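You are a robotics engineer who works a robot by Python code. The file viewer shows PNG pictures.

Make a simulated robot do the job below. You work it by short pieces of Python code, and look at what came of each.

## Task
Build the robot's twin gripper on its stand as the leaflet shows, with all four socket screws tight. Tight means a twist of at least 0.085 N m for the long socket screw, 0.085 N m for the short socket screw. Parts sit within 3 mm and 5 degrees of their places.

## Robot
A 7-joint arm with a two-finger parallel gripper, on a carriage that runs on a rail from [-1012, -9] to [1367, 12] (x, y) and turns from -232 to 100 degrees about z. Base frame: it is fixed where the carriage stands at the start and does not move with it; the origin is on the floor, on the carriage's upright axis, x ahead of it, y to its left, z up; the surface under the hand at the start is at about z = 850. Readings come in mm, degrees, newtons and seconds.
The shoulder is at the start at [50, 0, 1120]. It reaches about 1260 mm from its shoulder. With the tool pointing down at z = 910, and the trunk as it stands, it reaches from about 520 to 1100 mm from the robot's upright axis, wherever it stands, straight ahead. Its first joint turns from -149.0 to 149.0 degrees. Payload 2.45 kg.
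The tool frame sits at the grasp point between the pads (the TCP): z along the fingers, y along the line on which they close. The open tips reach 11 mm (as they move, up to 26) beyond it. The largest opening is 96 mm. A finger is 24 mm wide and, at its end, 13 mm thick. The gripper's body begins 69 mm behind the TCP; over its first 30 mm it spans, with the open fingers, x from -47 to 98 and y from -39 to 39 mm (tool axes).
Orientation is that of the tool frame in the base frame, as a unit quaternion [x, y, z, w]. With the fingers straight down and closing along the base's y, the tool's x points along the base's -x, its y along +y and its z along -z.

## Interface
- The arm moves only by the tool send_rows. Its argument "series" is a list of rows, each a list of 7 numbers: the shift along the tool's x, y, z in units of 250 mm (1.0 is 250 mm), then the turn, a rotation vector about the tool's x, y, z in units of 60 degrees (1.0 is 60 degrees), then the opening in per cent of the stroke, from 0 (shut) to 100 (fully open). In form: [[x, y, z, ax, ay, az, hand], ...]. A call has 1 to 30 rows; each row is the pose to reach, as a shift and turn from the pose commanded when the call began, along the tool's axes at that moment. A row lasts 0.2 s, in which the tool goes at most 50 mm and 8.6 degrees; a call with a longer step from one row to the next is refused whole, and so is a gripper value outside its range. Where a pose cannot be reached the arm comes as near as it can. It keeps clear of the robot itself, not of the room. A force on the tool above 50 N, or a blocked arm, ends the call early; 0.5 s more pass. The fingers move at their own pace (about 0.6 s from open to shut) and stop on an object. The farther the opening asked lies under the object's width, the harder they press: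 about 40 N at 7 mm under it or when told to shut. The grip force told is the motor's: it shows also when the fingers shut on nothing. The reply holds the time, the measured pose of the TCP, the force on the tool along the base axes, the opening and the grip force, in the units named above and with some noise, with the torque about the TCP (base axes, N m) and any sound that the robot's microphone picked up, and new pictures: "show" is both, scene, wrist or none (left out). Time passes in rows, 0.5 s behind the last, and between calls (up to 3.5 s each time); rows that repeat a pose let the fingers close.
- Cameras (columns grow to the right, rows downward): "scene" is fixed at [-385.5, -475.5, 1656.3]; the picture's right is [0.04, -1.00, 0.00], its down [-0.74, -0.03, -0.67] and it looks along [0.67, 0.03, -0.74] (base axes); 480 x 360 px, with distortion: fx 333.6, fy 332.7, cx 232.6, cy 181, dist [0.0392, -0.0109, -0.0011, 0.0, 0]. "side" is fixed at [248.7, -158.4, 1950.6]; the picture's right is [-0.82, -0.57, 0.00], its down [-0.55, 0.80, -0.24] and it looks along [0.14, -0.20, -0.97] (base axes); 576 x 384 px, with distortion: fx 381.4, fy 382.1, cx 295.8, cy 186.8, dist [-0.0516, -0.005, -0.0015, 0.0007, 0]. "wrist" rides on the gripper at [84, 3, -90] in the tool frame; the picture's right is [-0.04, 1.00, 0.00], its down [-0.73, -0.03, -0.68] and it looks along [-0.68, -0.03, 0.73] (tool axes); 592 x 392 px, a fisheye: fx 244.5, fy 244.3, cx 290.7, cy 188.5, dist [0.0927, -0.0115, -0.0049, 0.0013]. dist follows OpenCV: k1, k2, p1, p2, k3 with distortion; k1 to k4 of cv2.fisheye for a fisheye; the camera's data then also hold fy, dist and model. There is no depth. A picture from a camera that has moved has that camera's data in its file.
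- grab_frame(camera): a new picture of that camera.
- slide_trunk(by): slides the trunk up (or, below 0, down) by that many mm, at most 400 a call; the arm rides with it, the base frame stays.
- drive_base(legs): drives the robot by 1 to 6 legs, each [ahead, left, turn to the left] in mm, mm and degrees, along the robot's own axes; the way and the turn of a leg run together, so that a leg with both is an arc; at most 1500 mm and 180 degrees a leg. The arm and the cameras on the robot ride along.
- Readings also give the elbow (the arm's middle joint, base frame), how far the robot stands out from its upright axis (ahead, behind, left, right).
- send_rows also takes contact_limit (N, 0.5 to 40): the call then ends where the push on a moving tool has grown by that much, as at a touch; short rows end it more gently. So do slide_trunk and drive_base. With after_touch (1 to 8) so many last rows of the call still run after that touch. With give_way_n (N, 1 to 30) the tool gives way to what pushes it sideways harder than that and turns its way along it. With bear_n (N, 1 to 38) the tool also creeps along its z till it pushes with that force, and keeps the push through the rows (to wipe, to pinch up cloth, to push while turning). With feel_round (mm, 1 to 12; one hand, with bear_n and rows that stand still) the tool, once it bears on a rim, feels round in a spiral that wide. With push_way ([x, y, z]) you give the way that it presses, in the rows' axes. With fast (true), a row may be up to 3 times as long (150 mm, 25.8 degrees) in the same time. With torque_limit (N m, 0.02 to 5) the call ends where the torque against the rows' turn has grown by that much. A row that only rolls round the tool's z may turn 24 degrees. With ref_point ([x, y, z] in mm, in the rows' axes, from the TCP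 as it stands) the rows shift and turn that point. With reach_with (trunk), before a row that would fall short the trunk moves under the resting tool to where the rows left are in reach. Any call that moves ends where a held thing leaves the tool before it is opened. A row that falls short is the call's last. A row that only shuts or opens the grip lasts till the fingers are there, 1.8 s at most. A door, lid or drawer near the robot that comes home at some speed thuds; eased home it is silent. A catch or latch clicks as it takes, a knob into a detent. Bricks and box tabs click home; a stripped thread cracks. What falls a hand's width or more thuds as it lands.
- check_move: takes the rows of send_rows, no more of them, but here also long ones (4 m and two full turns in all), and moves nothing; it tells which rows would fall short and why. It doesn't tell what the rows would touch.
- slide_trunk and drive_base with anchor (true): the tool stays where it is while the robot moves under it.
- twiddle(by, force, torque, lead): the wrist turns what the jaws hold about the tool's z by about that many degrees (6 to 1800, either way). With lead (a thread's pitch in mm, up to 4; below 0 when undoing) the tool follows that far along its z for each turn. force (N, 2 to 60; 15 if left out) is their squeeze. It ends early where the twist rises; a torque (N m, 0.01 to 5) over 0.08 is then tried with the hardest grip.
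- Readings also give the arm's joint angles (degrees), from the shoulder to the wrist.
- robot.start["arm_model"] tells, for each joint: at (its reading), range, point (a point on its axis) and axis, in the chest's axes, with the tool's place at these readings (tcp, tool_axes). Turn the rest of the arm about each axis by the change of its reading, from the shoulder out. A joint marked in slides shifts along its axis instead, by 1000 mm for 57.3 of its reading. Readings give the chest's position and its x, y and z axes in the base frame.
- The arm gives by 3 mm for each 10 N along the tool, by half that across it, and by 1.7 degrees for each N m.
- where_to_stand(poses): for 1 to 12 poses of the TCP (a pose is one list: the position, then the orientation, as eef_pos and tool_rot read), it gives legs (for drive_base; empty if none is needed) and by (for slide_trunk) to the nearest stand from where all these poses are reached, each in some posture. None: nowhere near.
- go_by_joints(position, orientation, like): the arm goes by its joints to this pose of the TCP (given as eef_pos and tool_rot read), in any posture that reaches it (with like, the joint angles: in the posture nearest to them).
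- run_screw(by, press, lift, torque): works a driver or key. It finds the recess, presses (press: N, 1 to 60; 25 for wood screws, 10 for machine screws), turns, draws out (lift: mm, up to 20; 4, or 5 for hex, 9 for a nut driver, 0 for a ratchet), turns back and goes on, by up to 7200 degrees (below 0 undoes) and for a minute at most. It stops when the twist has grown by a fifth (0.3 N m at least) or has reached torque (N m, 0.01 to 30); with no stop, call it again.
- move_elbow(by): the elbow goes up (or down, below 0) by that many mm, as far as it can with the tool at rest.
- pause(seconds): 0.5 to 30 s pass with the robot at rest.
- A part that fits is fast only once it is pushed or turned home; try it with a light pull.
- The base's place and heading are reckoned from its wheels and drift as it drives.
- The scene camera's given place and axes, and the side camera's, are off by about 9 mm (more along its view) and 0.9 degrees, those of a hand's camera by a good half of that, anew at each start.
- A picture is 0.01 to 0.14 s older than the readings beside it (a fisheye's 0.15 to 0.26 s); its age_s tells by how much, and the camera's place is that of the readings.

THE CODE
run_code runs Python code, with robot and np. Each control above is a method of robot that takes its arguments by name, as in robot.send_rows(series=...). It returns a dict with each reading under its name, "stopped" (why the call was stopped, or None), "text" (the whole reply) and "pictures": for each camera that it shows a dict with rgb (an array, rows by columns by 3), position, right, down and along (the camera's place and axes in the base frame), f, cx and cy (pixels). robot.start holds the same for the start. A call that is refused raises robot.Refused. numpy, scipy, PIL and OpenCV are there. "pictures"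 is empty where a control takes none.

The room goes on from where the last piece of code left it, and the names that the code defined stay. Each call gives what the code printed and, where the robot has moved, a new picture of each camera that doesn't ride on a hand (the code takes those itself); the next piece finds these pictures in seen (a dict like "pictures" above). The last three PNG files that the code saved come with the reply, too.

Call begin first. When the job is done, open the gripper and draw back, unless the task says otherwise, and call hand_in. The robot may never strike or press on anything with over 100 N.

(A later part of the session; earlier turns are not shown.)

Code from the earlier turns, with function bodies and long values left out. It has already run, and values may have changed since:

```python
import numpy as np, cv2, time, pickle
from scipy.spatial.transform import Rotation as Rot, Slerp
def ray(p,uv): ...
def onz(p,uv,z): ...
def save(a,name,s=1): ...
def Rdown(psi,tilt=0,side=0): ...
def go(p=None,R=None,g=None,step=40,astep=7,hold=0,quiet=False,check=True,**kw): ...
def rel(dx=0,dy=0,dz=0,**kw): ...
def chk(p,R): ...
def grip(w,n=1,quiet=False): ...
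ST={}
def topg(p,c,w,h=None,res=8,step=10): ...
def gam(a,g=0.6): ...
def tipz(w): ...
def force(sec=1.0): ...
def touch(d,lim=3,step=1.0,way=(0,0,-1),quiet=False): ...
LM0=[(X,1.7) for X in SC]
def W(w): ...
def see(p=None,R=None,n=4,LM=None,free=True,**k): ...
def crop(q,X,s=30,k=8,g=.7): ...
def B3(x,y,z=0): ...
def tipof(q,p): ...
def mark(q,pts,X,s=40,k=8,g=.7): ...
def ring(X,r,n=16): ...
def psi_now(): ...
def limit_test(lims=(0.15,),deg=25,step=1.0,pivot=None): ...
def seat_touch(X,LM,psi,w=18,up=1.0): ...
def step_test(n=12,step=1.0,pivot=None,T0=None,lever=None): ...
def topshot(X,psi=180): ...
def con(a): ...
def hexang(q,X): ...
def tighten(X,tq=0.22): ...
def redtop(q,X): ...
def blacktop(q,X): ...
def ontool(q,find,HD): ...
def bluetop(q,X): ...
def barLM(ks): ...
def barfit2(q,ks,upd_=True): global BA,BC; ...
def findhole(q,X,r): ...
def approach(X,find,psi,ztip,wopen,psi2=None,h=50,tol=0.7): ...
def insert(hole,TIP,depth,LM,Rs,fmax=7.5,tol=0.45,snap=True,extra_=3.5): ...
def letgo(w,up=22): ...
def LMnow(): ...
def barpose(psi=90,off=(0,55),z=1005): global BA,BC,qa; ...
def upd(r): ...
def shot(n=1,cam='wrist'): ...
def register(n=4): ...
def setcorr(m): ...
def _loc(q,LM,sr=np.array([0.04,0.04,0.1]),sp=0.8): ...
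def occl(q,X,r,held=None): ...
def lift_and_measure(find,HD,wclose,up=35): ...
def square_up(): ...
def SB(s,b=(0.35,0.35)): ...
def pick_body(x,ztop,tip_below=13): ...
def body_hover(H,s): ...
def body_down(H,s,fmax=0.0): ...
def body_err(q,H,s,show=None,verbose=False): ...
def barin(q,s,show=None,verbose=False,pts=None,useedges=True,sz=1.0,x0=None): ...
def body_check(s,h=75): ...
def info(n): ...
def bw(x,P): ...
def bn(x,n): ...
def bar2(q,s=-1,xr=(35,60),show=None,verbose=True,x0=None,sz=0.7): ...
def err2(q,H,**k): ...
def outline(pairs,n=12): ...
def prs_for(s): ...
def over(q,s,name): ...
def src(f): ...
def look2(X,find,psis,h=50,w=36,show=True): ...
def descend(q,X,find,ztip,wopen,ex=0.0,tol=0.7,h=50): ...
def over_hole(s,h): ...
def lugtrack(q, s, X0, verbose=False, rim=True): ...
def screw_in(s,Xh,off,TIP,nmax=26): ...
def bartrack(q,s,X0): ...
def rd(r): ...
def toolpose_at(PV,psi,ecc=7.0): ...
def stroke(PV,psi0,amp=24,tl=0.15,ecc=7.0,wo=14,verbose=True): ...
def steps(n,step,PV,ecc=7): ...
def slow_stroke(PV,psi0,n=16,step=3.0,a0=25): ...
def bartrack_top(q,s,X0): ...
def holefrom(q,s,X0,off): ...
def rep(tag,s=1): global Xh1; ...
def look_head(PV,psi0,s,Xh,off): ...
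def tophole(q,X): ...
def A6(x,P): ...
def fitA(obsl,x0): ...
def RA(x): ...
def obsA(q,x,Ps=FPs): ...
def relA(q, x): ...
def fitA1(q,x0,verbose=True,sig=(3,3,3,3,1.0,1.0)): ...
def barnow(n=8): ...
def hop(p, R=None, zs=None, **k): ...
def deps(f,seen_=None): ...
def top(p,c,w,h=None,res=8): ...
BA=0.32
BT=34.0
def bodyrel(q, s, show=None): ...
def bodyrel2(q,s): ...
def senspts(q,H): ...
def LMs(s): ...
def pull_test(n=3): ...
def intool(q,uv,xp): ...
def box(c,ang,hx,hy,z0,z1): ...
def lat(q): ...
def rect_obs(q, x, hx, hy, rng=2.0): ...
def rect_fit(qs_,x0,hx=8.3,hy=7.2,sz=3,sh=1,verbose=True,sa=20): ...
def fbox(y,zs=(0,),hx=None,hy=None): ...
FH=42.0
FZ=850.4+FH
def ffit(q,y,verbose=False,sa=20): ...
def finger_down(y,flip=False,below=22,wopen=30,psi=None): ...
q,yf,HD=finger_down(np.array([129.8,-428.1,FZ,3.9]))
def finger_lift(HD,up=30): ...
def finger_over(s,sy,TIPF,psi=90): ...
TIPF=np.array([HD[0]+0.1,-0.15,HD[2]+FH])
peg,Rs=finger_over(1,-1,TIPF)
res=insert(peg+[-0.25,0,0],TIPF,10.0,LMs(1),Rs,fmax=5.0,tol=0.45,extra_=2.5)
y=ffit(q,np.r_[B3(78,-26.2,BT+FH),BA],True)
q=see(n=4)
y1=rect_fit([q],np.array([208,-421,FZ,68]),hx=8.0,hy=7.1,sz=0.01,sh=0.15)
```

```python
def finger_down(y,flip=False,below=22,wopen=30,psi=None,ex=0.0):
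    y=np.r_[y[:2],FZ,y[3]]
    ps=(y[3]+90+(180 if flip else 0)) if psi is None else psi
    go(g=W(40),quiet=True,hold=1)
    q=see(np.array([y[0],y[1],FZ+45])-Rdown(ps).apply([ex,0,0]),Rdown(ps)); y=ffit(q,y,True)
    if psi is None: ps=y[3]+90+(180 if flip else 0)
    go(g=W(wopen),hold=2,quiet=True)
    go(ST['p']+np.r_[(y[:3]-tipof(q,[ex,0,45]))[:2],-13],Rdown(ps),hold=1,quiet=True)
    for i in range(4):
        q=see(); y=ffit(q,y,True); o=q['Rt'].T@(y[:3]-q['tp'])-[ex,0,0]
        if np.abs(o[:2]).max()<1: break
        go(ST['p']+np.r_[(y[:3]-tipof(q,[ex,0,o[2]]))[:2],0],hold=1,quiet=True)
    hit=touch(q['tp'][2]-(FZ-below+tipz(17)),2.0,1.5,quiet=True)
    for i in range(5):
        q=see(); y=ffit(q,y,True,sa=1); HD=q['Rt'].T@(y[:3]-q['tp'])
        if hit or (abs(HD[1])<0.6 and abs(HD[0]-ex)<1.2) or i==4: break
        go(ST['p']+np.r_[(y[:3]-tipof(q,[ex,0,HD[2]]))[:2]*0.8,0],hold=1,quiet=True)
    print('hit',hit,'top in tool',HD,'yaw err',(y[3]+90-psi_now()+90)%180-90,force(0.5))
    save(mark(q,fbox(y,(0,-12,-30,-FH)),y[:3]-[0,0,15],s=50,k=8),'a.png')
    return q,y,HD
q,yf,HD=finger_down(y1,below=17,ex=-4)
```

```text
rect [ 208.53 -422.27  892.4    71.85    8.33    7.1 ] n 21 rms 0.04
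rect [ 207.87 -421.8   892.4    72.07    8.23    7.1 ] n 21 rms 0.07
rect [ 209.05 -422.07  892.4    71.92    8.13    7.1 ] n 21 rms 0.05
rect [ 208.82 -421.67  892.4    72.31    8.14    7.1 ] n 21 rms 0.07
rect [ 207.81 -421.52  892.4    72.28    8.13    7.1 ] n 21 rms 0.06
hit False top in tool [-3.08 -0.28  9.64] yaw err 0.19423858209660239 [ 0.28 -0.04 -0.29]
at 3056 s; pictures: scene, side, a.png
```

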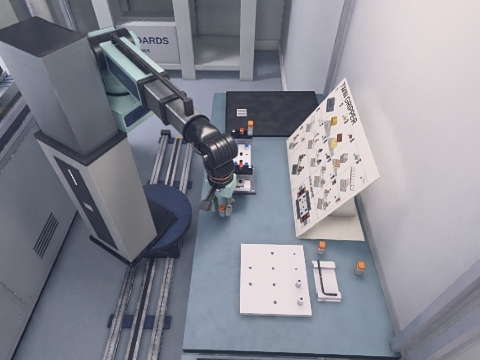

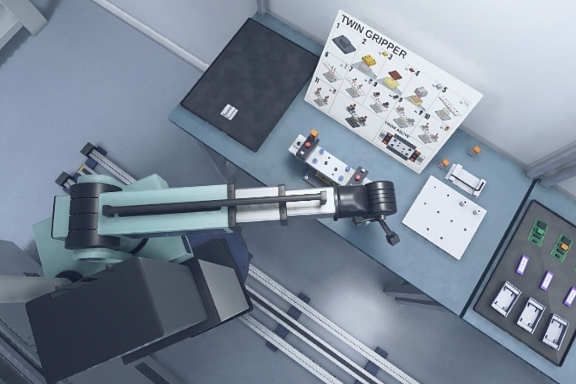

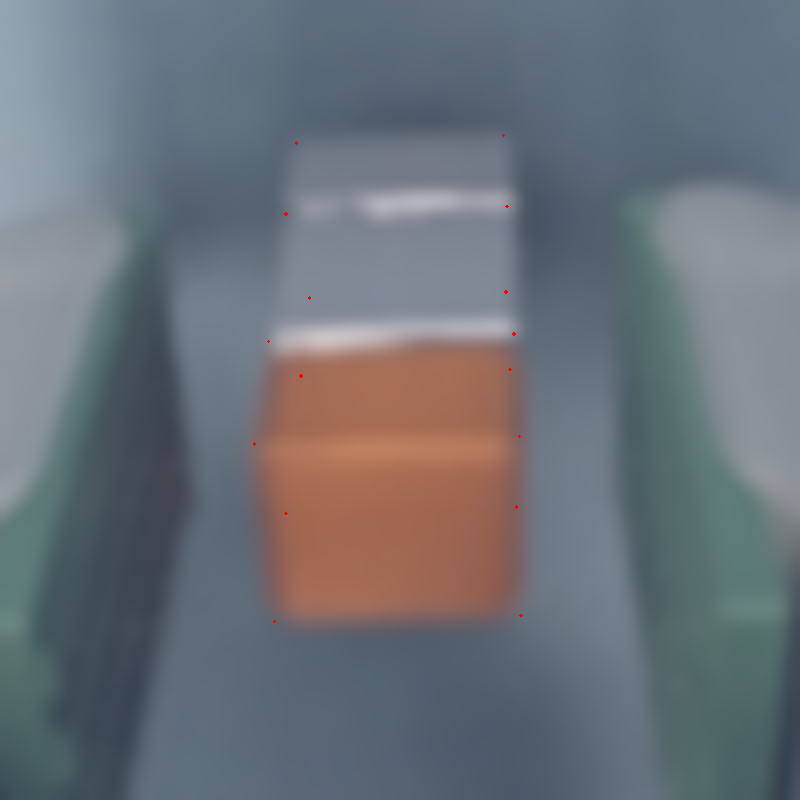

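```python
q,dxt,dxb=finger_lift(HD)
save(mark(q,fbox(np.r_[tipof(q,HD*[1,0,1]),psi_now()-90,8.0,7.1],(0,-12,-30,-FH)),tipof(q,HD+[0,0,15]),s=50,k=8),'b.png')
TIPF=np.array([HD[0]+(dxt+dxb-0.4)/2-0.3,-0.15,HD[2]+FH+0.5]); print(TIPF)
peg,Rs=finger_over(-1,-1,TIPF)
```

```text
w 17.2 39.8 far edge dx 0.05 sd 0.16 bottom dx 0.55 sd 0.97 F [-0.15  0.1  -0.62]
[-3.28 -0.15 52.14]
(2, array([-0.68,  0.58, -0.07,  0.  ,  0.  ,  0.06]), np.float64(0.04941296470286696)) [-1.71  1.67 13.1 ]
at 3068 s; pictures: scene, side, b.png, a.png
```

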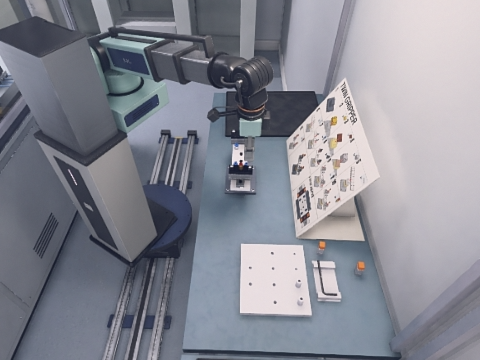

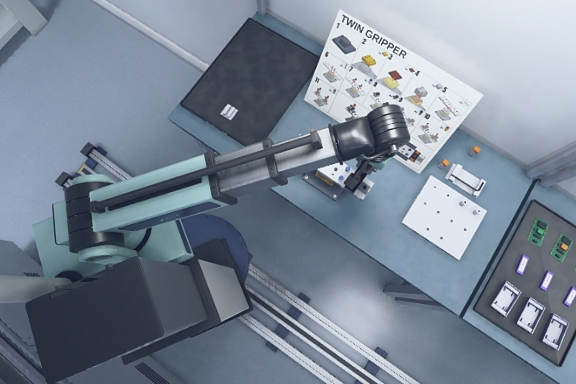

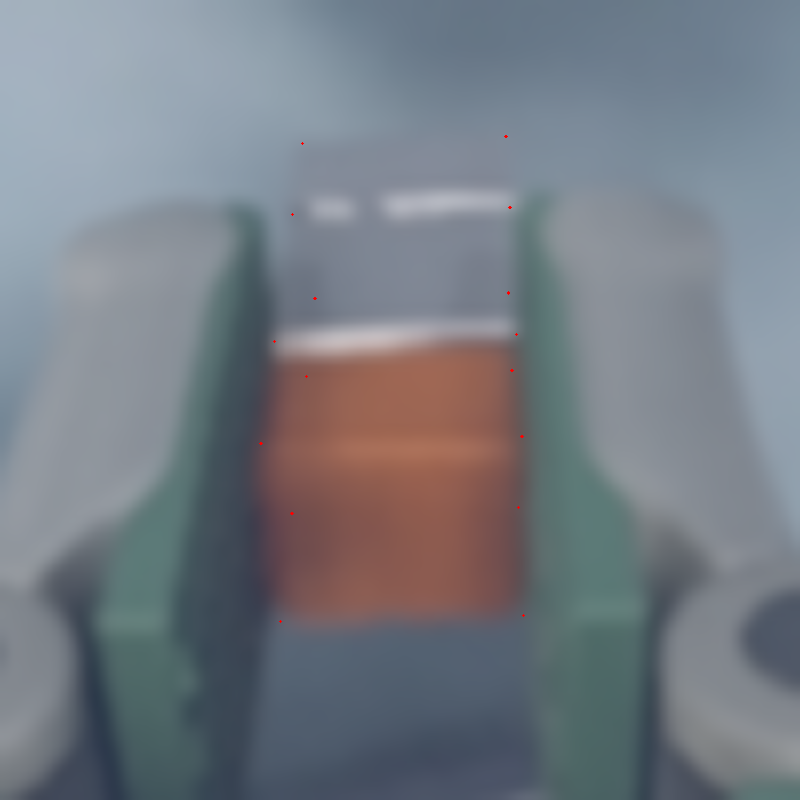

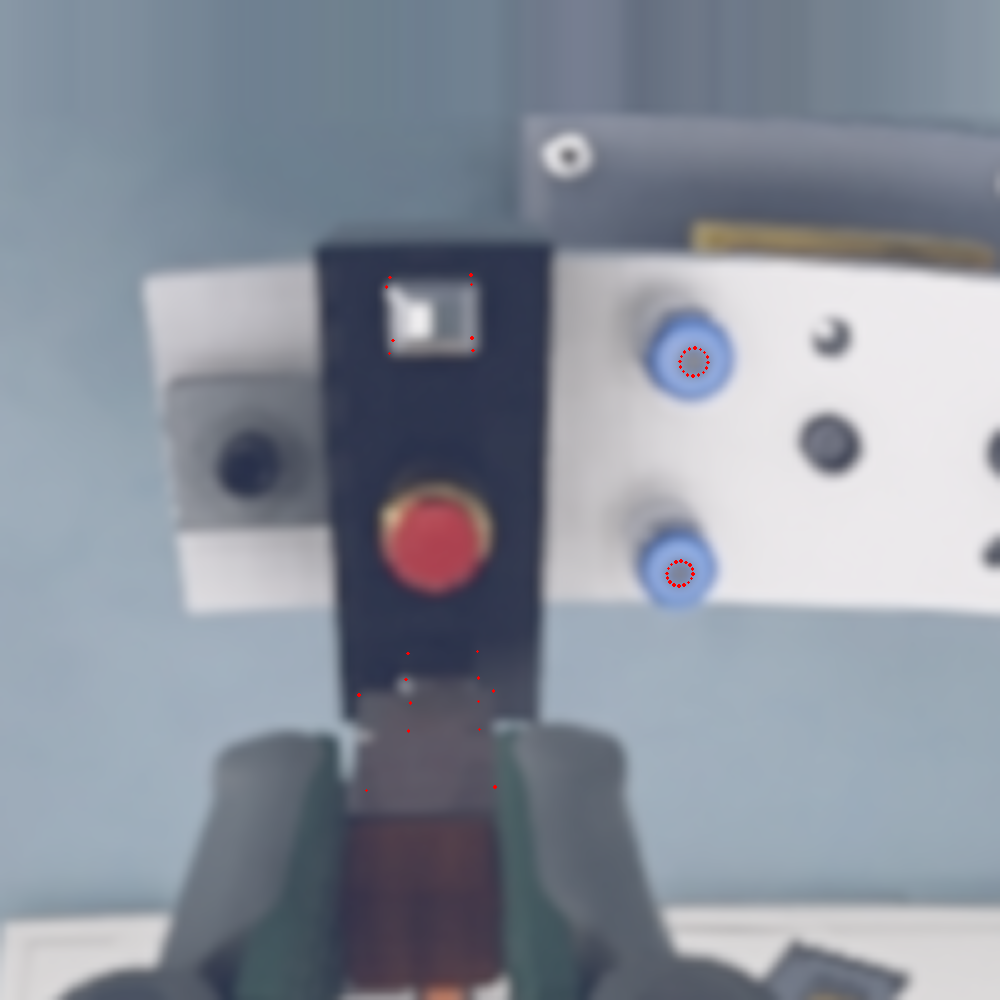

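```python
res=insert(peg+[-0.1,0,0],TIPF,10.0,LMs(-1),Rs,fmax=5.0,tol=0.45,extra_=2.5); print(res)
q=shot(3); save(crop(q,peg,70,6),'a.png')
```

```text
start [ 0.3  -0.38  3.85] n 2
cmd 2.9 at [ 0.29 -0.41  3.73] F [-0.34  0.15 -0.24] n 2
cmd 2.0 at [ 1.32 -0.42  1.52] F [-0.02 -0.18 -0.11] n 2
cmd 1.1 at [ 1.37 -0.45  1.37] F [-0.37 -0.5  -0.23] n 2
cmd 0.2 at [ 1.   -0.32  0.59] F [-0.47 -0.27  0.8 ] n 2
cmd -0.7 at [ 0.85 -0.88  0.3 ] F [-1.22  1.41  2.  ] n 2
cmd -1.6 at [ 0.58 -0.61 -0.32] F [-1.25  0.68  4.18] n 2
  shift [-0.7   0.38]
cmd -1.0 at [-0.11  0.14  0.05] F [-0.16  0.08 -0.47] n 2
cmd -1.9 at [-0.06  0.19 -1.29] F [-0.33  0.07 -0.53] n 2
cmd -2.8 at [-0.05  0.15 -2.48] F [-0.04 -0.08 -0.65] n 2
cmd -3.7 at [-0.08  0.19 -3.24] F [-0.24  0.02  0.02] n 2
cmd -4.6 at [-0.17  0.25 -4.25] F [-0.56 -0.19 -0.1 ] n 2
cmd -5.5 at [-0.66  0.25 -5.32] F [ 1.22  0.01 -0.26] n 2
cmd -6.4 at [-0.56  0.06 -6.51] F [ 0.67 -0.21 -0.1 ] n 2
cmd -7.3 at [-0.54  0.19 -7.26] F [-0.06 -0.07 -0.09] n 2
cmd -8.2 at [-0.51  0.08 -8.48] F [ 0.18 -0.09  0.04] n 2
cmd -9.1 at [ 0.15  0.   -9.76] F [-1.2  -0.24  1.08] n 2
cmd -10.0 at [ 0.14  0.01 -9.77] F [-0.89 -0.08  2.51] n 2
  >> heard: snap
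cmd -10.9 at [-0.19  0.02 -9.31] F [-2.27  1.32  5.64] n 2
heard
at 3109 s; pictures: scene, side, a.png
```

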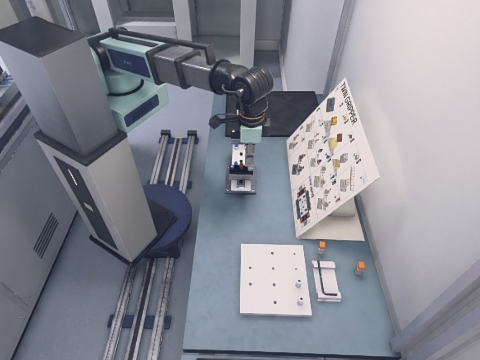

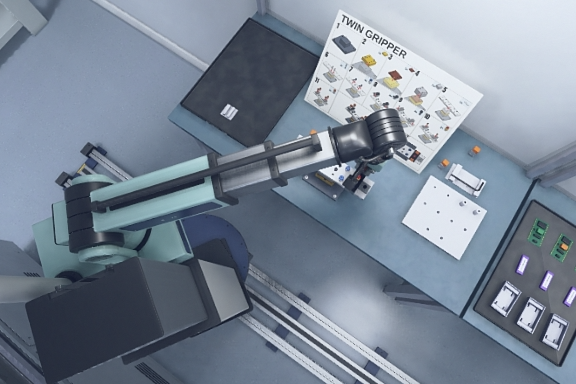

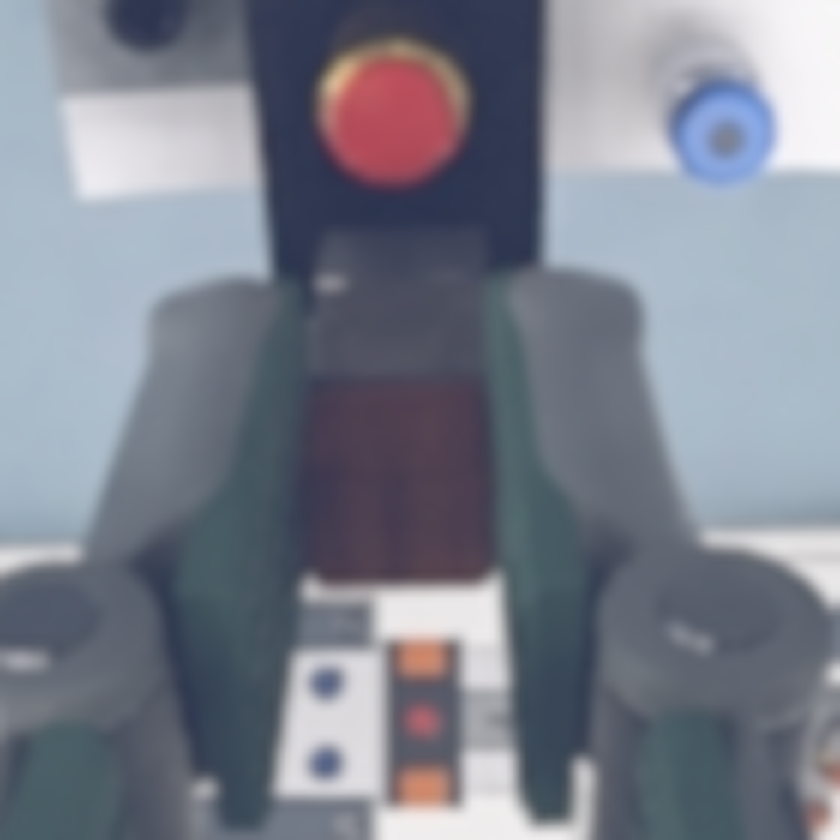

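```python
letgo(30,up=45)
q=see(n=4,LM=LMs(-1))
y=ffit(q,np.r_[B3(-78,-26.2,BT+FH),BA],True); print(y[:3]-B3(-78,-26,BT+FH))
go(g=W(60),quiet=True)
hop([60,-560,1110],Rdown(90))
go([45,-630,1000],quiet=True)
qF1=see(n=5); save(gam(qF1['rgb']),'a.png',2)
print(ST['r']['joint angles'],ST['r']['elbow'])
```

```text
rect [ 273.78 -498.77 1029.4     0.38    8.15    7.1 ] n 21 rms 0.06
[-0.27 -0.37 -0.  ]
[105.9, 96.0, 12.5, 12.5, 0.1, -96.0, -46.9] [117.1, -564.9, 1206.6]
at 3121 s; pictures: scene, side, a.png
```

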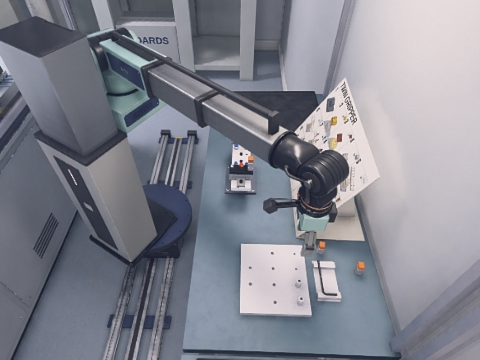

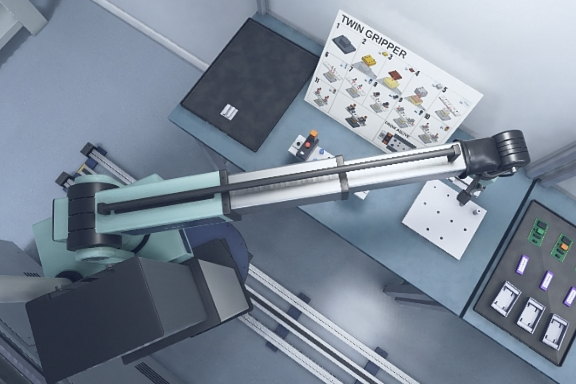

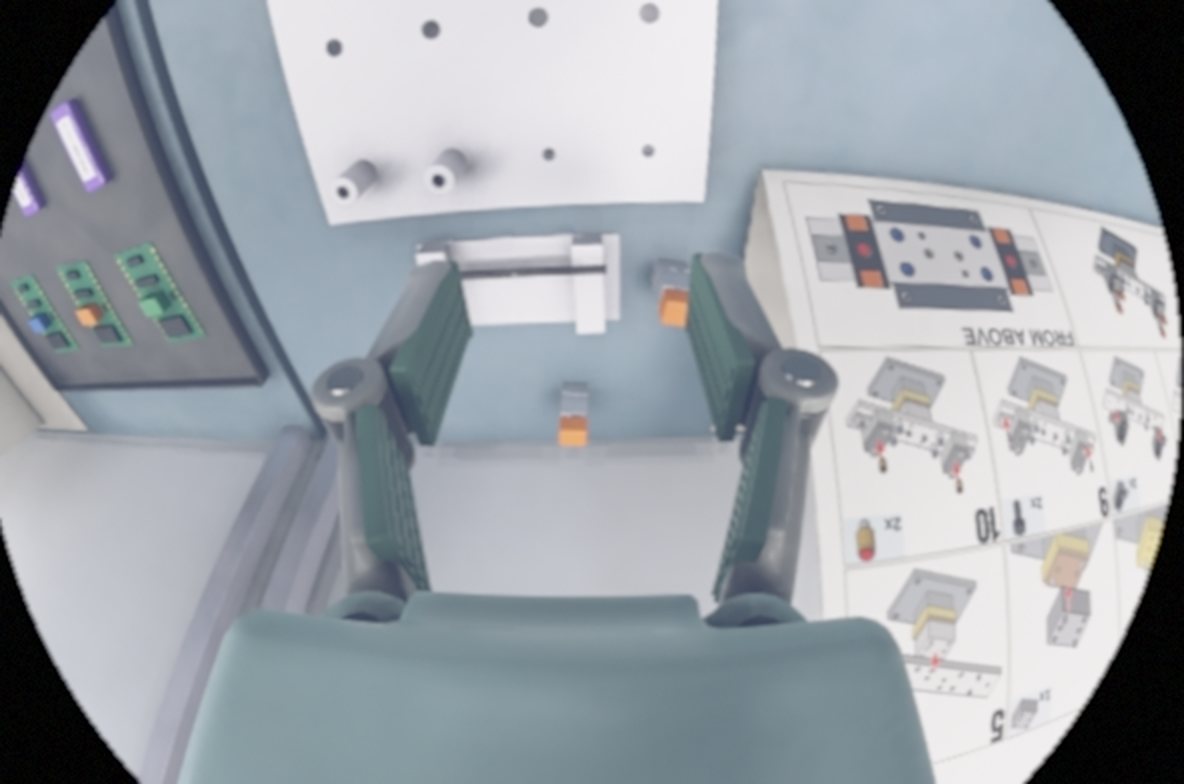

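```python
for px in ((674,316),(573,437)): print(onz(qF1,np.array(px)/2-0.25,FZ))
for name,px in dict(leaf_front=(764,171),leaf_back=(745,262),panel1=(480,442),panel2=(680,440),holder1=(619,234),holder2=(620,320),board=(704,202)).items(): print(name,onz(qF1,np.array(px)/2-0.25,850.4))
go([40,-665,975],Rdown(135),g=W(70),quiet=True)
qF2=see(n=5); save(gam(qF2['rgb']),'a.png',2)
```

```text
[  89.87 -697.07  892.4 ]
[  36.52 -785.37  892.4 ]
leaf_front [ 137.5  -637.61  850.4 ]
leaf_back [ 135.37 -690.28  850.4 ]
panel1 [ -37.75 -839.15  850.4 ]
panel2 [ 113.3  -840.18  850.4 ]
holder1 [  64.87 -673.26  850.4 ]
holder2 [  66.07 -729.18  850.4 ]
board [ 108.27 -655.25  850.4 ]
at 3124 s; pictures: scene, side, a.png
```

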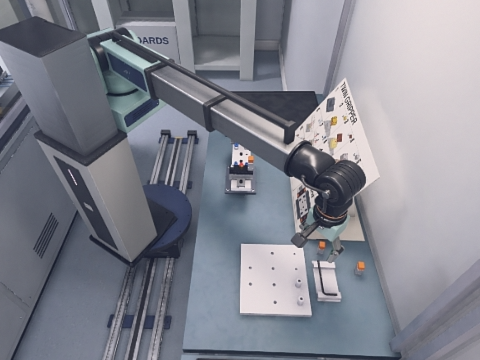

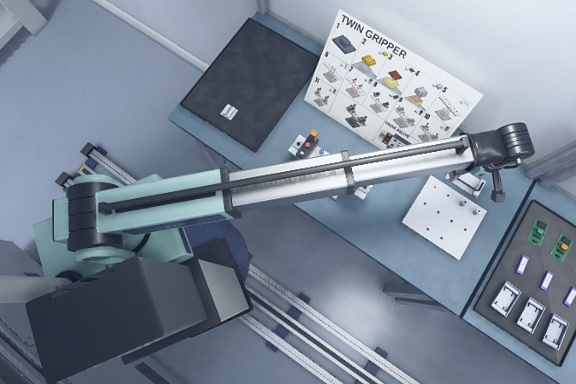

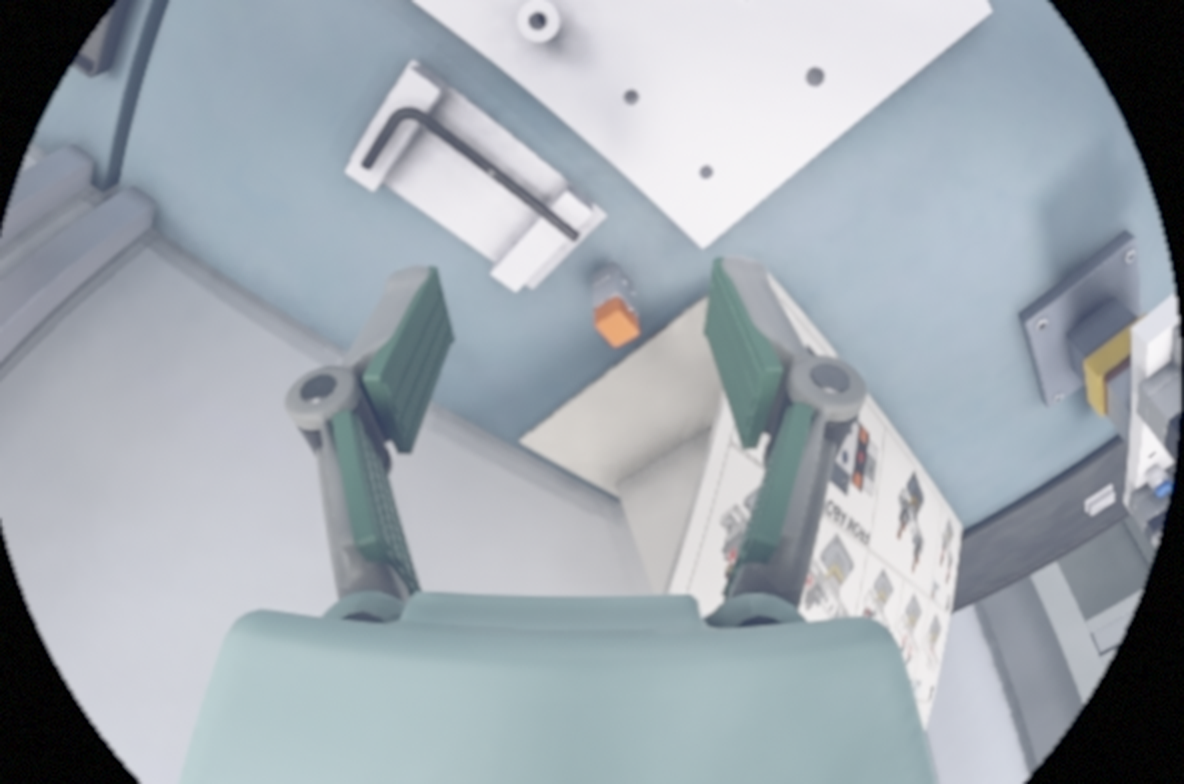

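```python
ims=[np.array(topg(qF2,np.array([89.5,-696.5,FZ]),36,res=14,step=5)),np.array(topg(qF1,np.array([89.5,-696.5,FZ]),36,res=14,step=5)),np.array(topg(qF1,np.array([36.5,-785,FZ]),36,res=14,step=5))]
save(np.hstack(ims),'a.png')
for name,px in dict(leaf_front=(768,275),leaf_back=(520,441),panel1=(440,405),panel2=(160,232),panel3=(330,352)).items(): print(name,onz(qF2,np.array(px)/2-0.25,850.4))
# leaflet's left edge on the plane x=136
for q_,pxs in ((qF2,((725,395),(668,590))),(qF1,((800,340),(822,600)))):
    for px in pxs:
        C=q_['position']; d=np.ravel(ray(q_,np.array(px)/2-0.25)); print((C+d*(136-C[0])/d[0]).round(0))
```

```text
leaf_front [ 149.08 -637.28  850.4 ]
leaf_back [ 136.89 -830.19  850.4 ]
panel1 [  76.82 -838.43  850.4 ]
panel2 [-125.77 -840.19  850.4 ]
panel3 [   0.04 -848.06  850.4 ]
[ 136. -675.  921.]
[ 136. -718.  993.]
[ 136. -680.  934.]
[ 136. -736. 1021.]
at 3124 s; pictures: a.png
```

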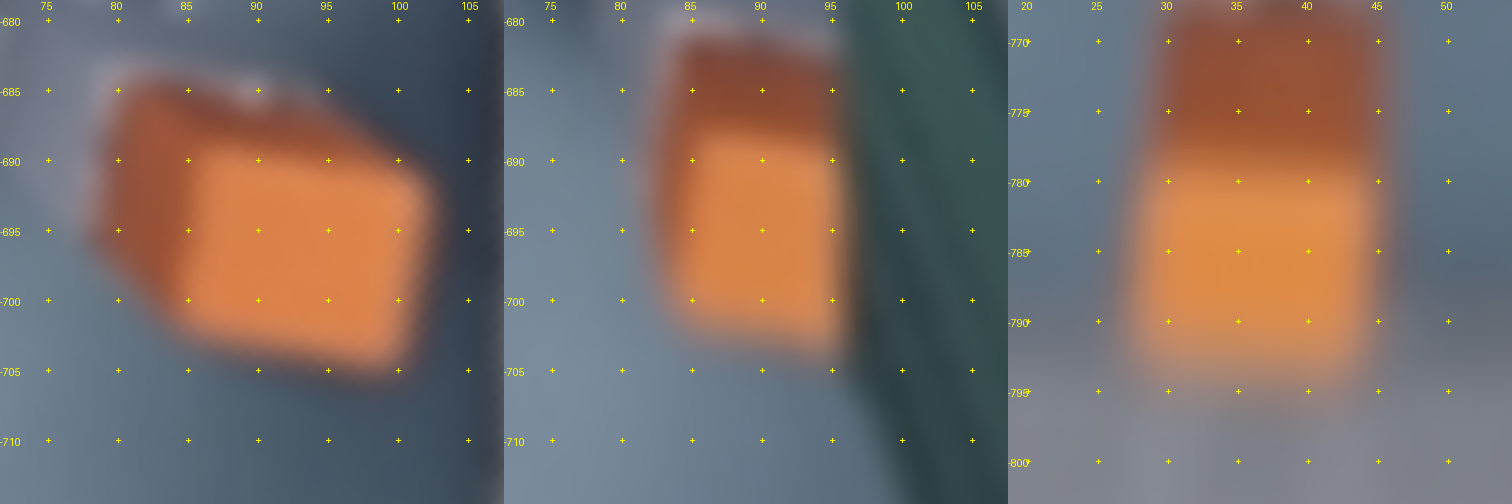

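```python
y3=rect_fit([qF2],np.array([93,-697,FZ,-12]),hx=8.1,hy=7.1,sz=0.01,sh=0.15)
def tilt_approach(y,tilt,back=45):
    R=Rdown(y[3]+90,tilt=tilt); zt=R.apply([0,0,1])
    pg=np.r_[y[:2],FZ-14]-zt*12
    print(chk(pg-zt*back,R),chk(pg,R))
    return R,zt,pg
R3,zt,pg=tilt_approach(y3,28)
go([55,-630,1010],Rdown(78),g=W(34),quiet=True)
go(pg-zt*90,R3,quiet=True,step=20)
q=see(pg-zt*50,R3,n=4,step=15)
yy=ffit(q,y3,True,sa=1)
save(gam(q['rgb']),'a.png',2)
save(mark(q,fbox(y3,(0,-12,-FH)),y3[:3]-[0,0,15],s=60,k=7),'b.png')
```

```text
rect [  93.4  -696.75  892.4   -10.1     8.1     7.1 ] n 14 rms 0.06
every row is in reach every row is in reach
rect [  92.92 -696.52  892.4   -10.16    8.27    7.1 ] n 21 rms 0.06
at 3131 s; pictures: scene, side, a.png, b.png
```

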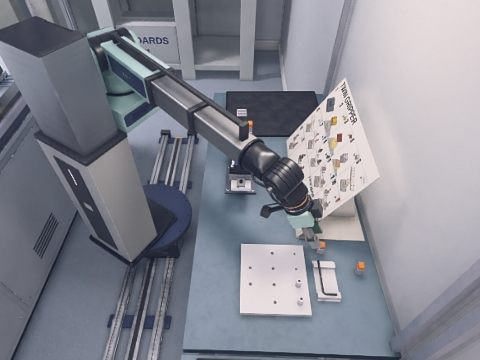

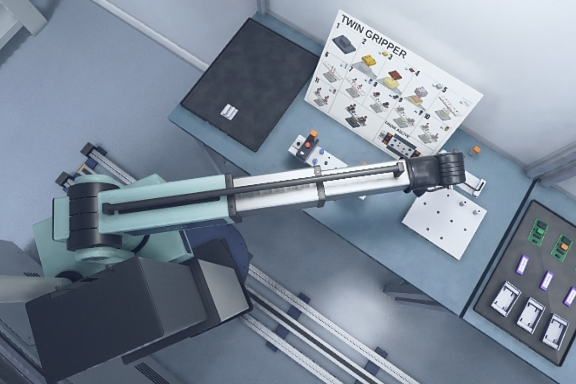

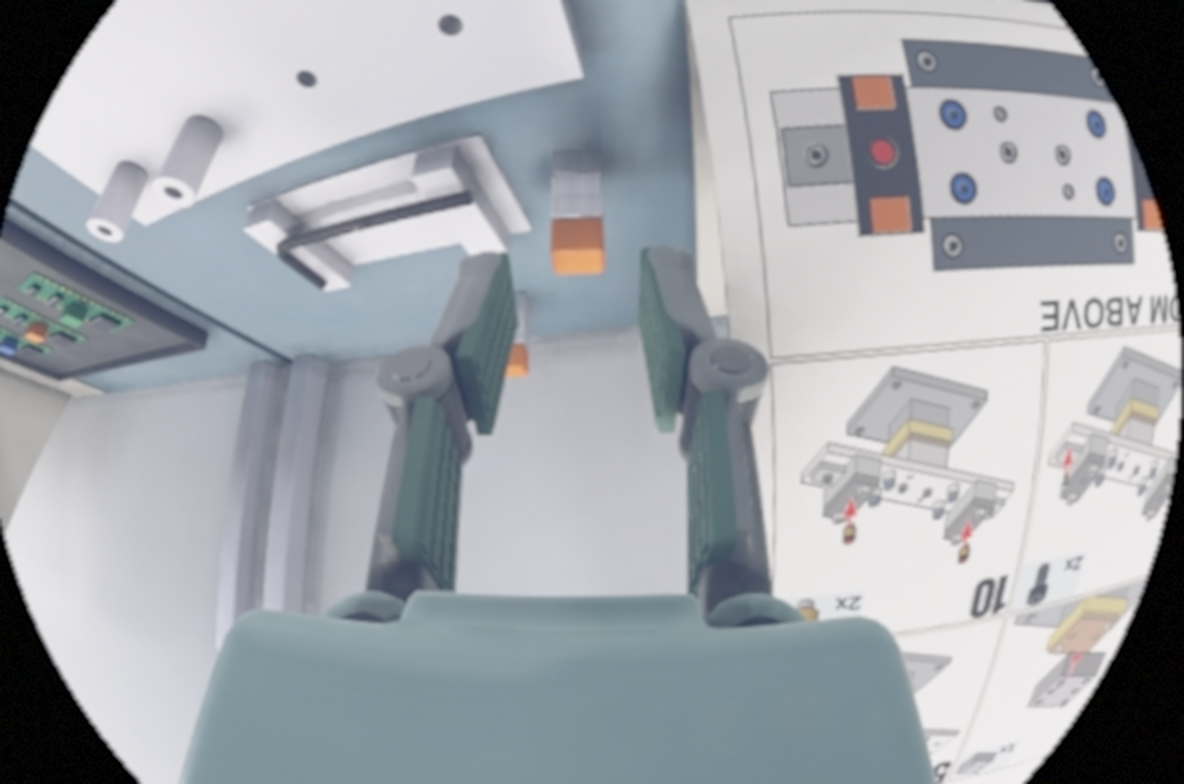

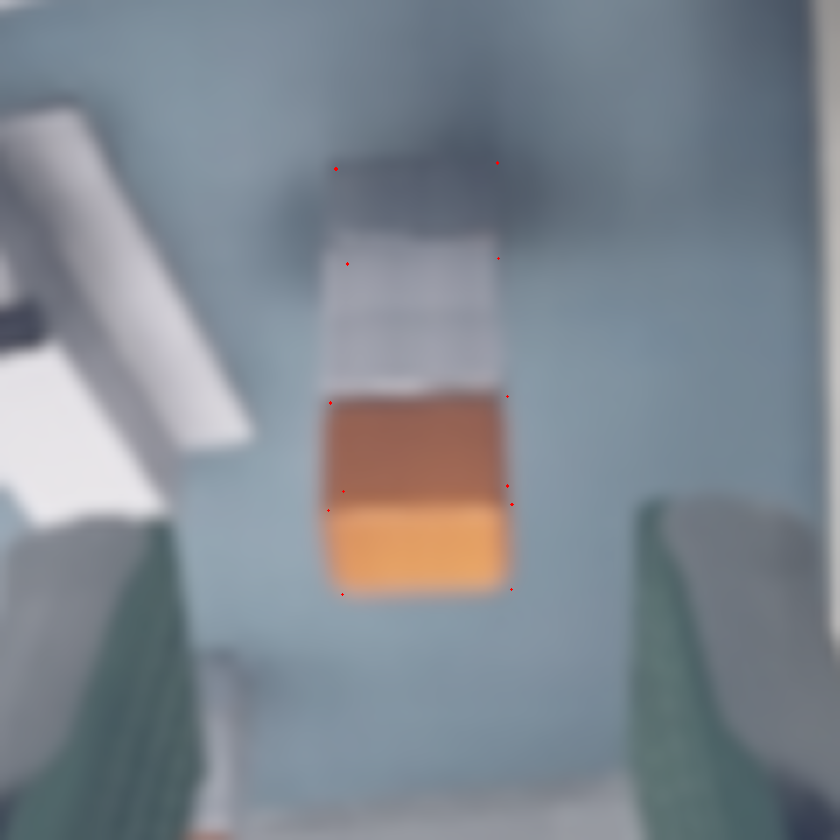

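```python
def tilt_in(y,R,zt,wopen=26):
    go(g=W(wopen),hold=2,quiet=True)
    G=lambda y: np.r_[y[:2],FZ-14]
    def latfit(q,y):
        yy=ffit(q,y,False,sa=1); uy=q['Rt'][:,1]; d=(yy[:3]-y[:3])@uy
        y=y.copy(); y[:2]+=uy[:2]*d; return y,q['Rt'].T@(G(y)-q['tp'])
    for target in (40,12):
        for i in range(4):
            q=see(n=3); y,t=latfit(q,y); print('  t',t)
            if abs(t[1])<0.7 and abs(t[0])<1.5: break
            go(ST['p']+q['Rt']@np.array([t[0],t[1],0])*0.9,hold=1,quiet=True)
        hit=touch(t[2]-target,2.0,1.5,way=tuple(zt),quiet=True)
        if hit: print('HIT'); break
    for i in range(4):
        q=see(n=3); y,t=latfit(q,y); print('  t',t)
        if hit or abs(t[1])<0.6: break
        go(ST['p']+q['Rt']@np.array([0,t[1],0])*0.8,hold=1,quiet=True)
    print('hit',hit,force(0.5))
    save(mark(q,fbox(y,(0,-12,-FH)),y[:3]-[0,0,15],s=110,k=4),'a.png')
    return q,y
q,y3=tilt_in(np.r_[(y3[:2]+yy[:2])/2,FZ,y3[3],8.1,7.1],R3,zt)
```

```text
t [ 1.63 -0.22 62.18]
  t [ 0.03 -0.76 62.65]
  t [ 0.01  0.18 62.5 ]
  t [ 0.1   0.05 40.14]
  t [-0.15  0.74 12.21]
  t [-0.18  0.75 12.3 ]
  t [-0.2   0.74 12.31]
  t [-0.8  -0.17 11.56]
hit False [-0.59  0.18 -0.28]
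at 3146 s; pictures: scene, side, a.png
```

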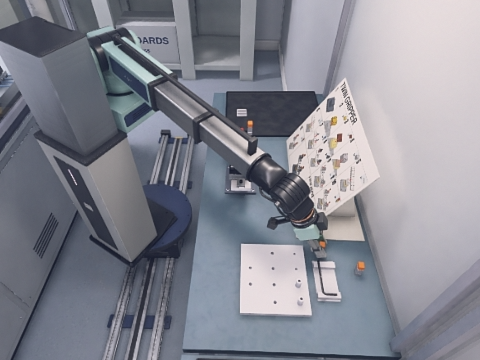

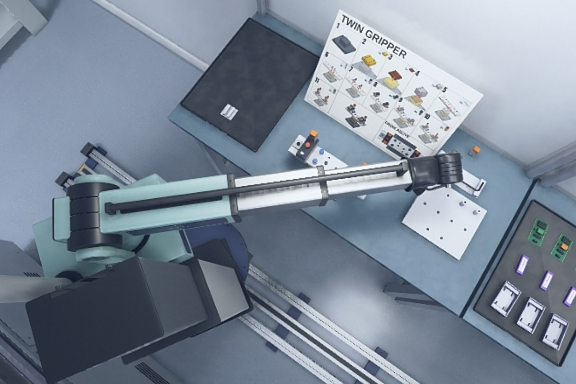

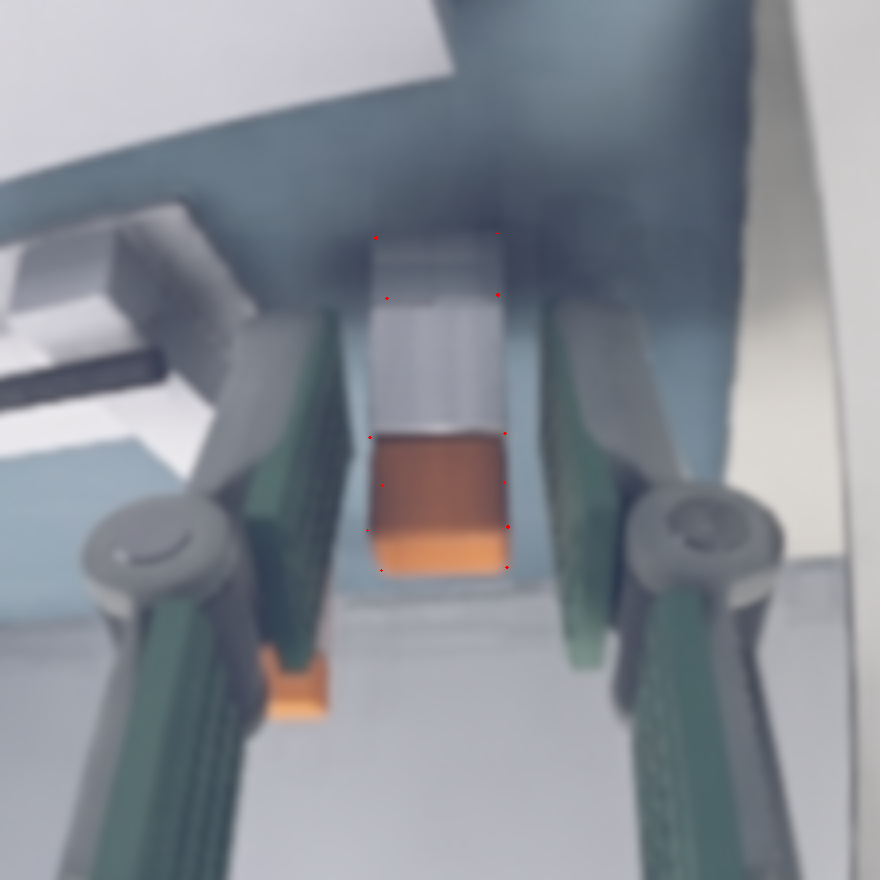

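```python
def carry_and_stand(q,y,zt,dest=(130,-440)):
    B_=q['Rt'].T@(np.r_[y[:2],850.4]-q['tp']); z0=ST['p'][2]
    grip(21,2,quiet=True); grip(6,3)
    rel(dz=6,step=2,quiet=True)
    go(ST['p']-zt*90,step=15,quiet=True)
    go([ST['p'][0],ST['p'][1]+30,1010],step=20,quiet=True)
    print('held',ST['r']['grip_width'],force(0.5))
    R=ST['R']; p=np.r_[dest,850.4]-R.apply(B_)
    go([p[0],p[1],1010],quiet=True); go(p+[0,0,12],step=20,hold=1,quiet=True)
    q=see(n=2); h=tipof(q,B_)[2]-850.4; print('above table',h)
    go(ST['p']-[0,0,h-3],step=3,hold=1,quiet=True); F0=force(1.0)
    for i in range(10):
        rel(dz=-0.7,quiet=True,hold=1); F=force(0.5)-F0
        if F[2]>1.0: break
    q=see(n=2); print('touch',i,F,tipof(q,B_))
    Xb=tipof(q,B_); yaw=psi_now()-90
    go(g=W(21),hold=2,quiet=True); go(g=W(32),hold=2,quiet=True)
    go(ST['p']-R.apply([0,0,55]),step=10,quiet=True)
    q=see(n=3); y=ffit(q,np.r_[Xb[:2],FZ,yaw],True)
    save(mark(q,fbox(y,(0,-12,-FH)),y[:3]-[0,0,15],s=70,k=5),'b.png')
    go([y[0],y[1],965],Rdown(y[3]+90),astep=5,quiet=True)
    return y
y3=carry_and_stand(q,y3,zt)
```

```text
t3148 pos [92.0, -690.1, 886.8] psi 79.6 z [-0.082, -0.465] F [0.9, -0.1, 1.3] T [0.01, -0.01, 0.0] w 17.1 39.6 | ['mean force: [0.04, -0.08, 0.5]']
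held 17.1 [ 0.11 -0.06 -0.03]
above table 11.063999796332041
touch 5 [ 0.15 -0.19  2.43] [ 129.66 -439.07  849.49]
rect [ 129.3  -439.69  892.4   -10.11    8.31    7.1 ] n 21 rms 0.08
at 3174 s; pictures: scene, side, b.png
```

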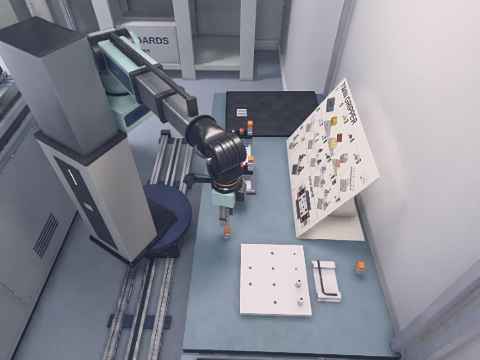

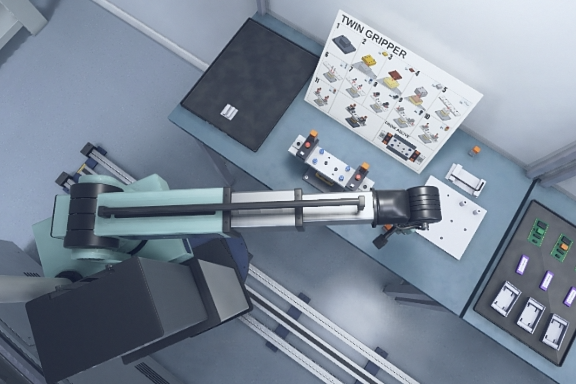

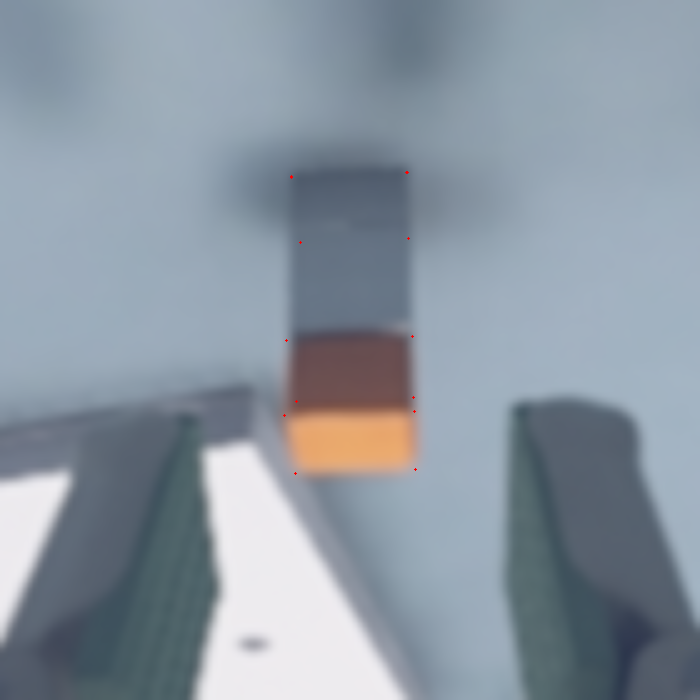

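```python
q,yf,HD=finger_down(y3,below=22)
q,dxt,dxb=finger_lift(HD)
TIPF=np.array([HD[0]+(dxt+np.clip(dxb,-0.6,0.8)-0.4)/2-0.3,-0.15,HD[2]+FH+0.5]); print(TIPF)
hop([352,-430,1110],Rdown(90))
q=see(n=4,LM=LM0); print(q['fit'])
xs=fitA1(q,np.array([352,-472,953.4,0.3,0,0]),sig=(3,3,1,3,0.3,0.3))
save(gam(q['rgb']),'b.png',2)
```

```text
rect [ 129.81 -437.58  892.4   -10.2     8.16    7.1 ] n 21 rms 0.07
rect [ 130.12 -439.07  892.4   -10.22    8.2     7.1 ] n 21 rms 0.14
rect [ 130.05 -438.97  892.4   -10.61    8.09    7.1 ] n 21 rms 0.08
rect [ 130.1  -438.73  892.4   -10.3     8.      7.1 ] n 21 rms 0.18
hit False top in tool [0.39 0.22 3.8 ] yaw err -0.14365646899452145 [0.17 0.17 0.02]
w 17.3 39.4 far edge dx 0.20 sd 0.09 bottom dx 0.80 sd 0.08 F [-0.4   0.02 -0.35]
[ 0.39 -0.15 46.3 ]
(2, array([-0.44,  0.19, -0.29,  0.  ,  0.  , -0.03]), np.float64(0.021785179475772486))
A [ 352.37 -471.75  953.69    0.88   -0.2     0.02] n 3 6 rms 0.92
at 3194 s; pictures: scene, side, a.png, b.png
```

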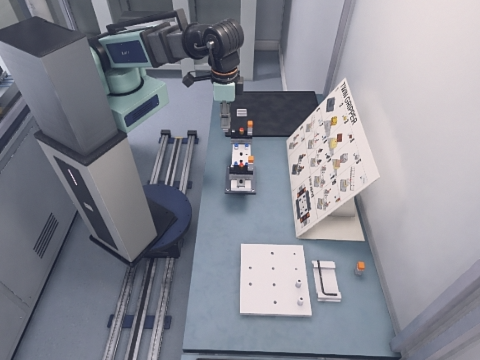

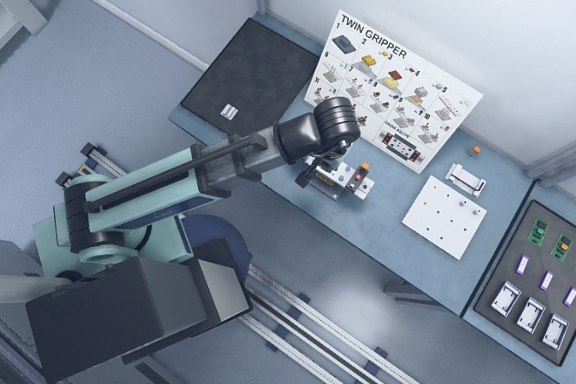

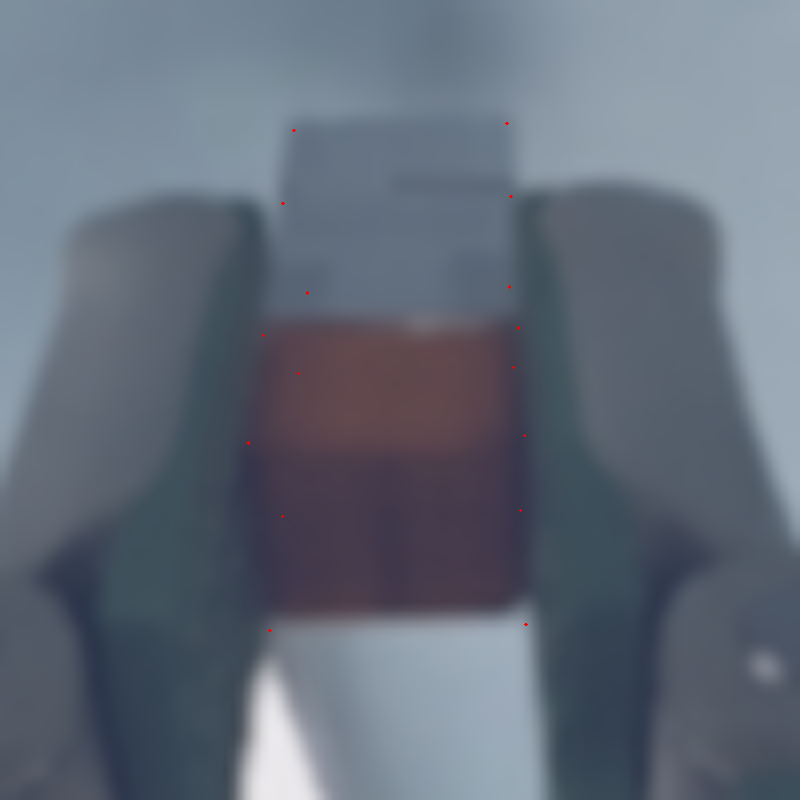

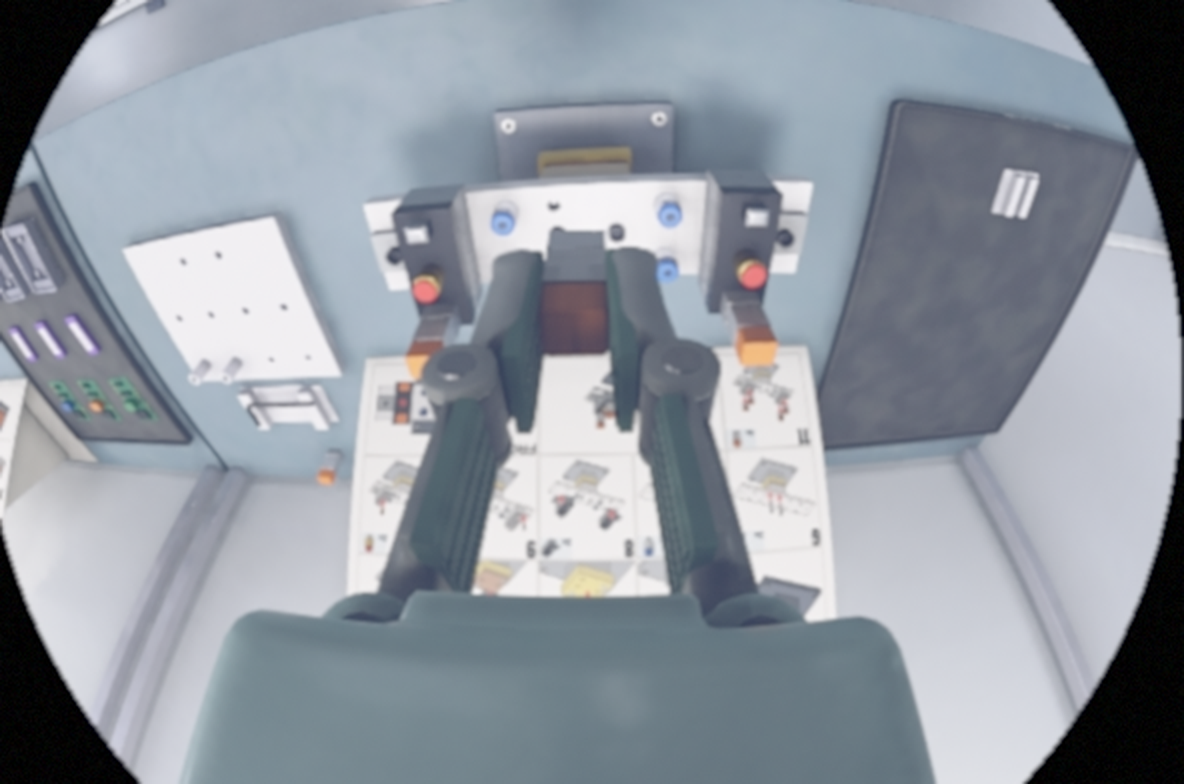

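```python
BC=np.array([352.3,-471.8]); BA=0.8
TIPF=np.array([0.1,-0.15,46.8])
def LMs(s): return [(B3(a*42,b,19.05),2.01) for a,b in((s,16),(s,-16),(-s,16),(-s,-16))]
def finger_over(s,sy,TIPF,psi=90,h=20):
    Rs=Rdown(psi+BA); peg=B3(s*78,sy*26.05-0.2,BT+10)
    hop(peg+[0,0,h]-Rs.apply(TIPF),Rs,zs=1110)
    q=see(n=4,LM=LMs(s)); print(q['fit'],tipof(q,TIPF)-peg)
    P=np.array([B3(s*78+a,sy*26.05-0.2+b,BT+z) for a in(-5,5) for b in(-4,4) for z in (0,9)]+[tipof(q,TIPF+[a,b,0]) for a in(-7.5,7.5) for b in(-8.5,8.5)])
    save(mark(q,np.vstack([P,ring(B3(s*42,16,19.05),2),ring(B3(s*42,-16,19.05),2)]),B3(s*70,20,BT),s=70,k=7),'a.png')
    return peg,Rs
peg,Rs=finger_over(1,1,TIPF)
```

```text
(3, array([-0.2 ,  1.42,  0.43,  0.01,  0.  , -0.11]), np.float64(0.02847019505247679)) [ 1.44 -3.42 21.43]
at 3197 s; pictures: scene, side, a.png
```

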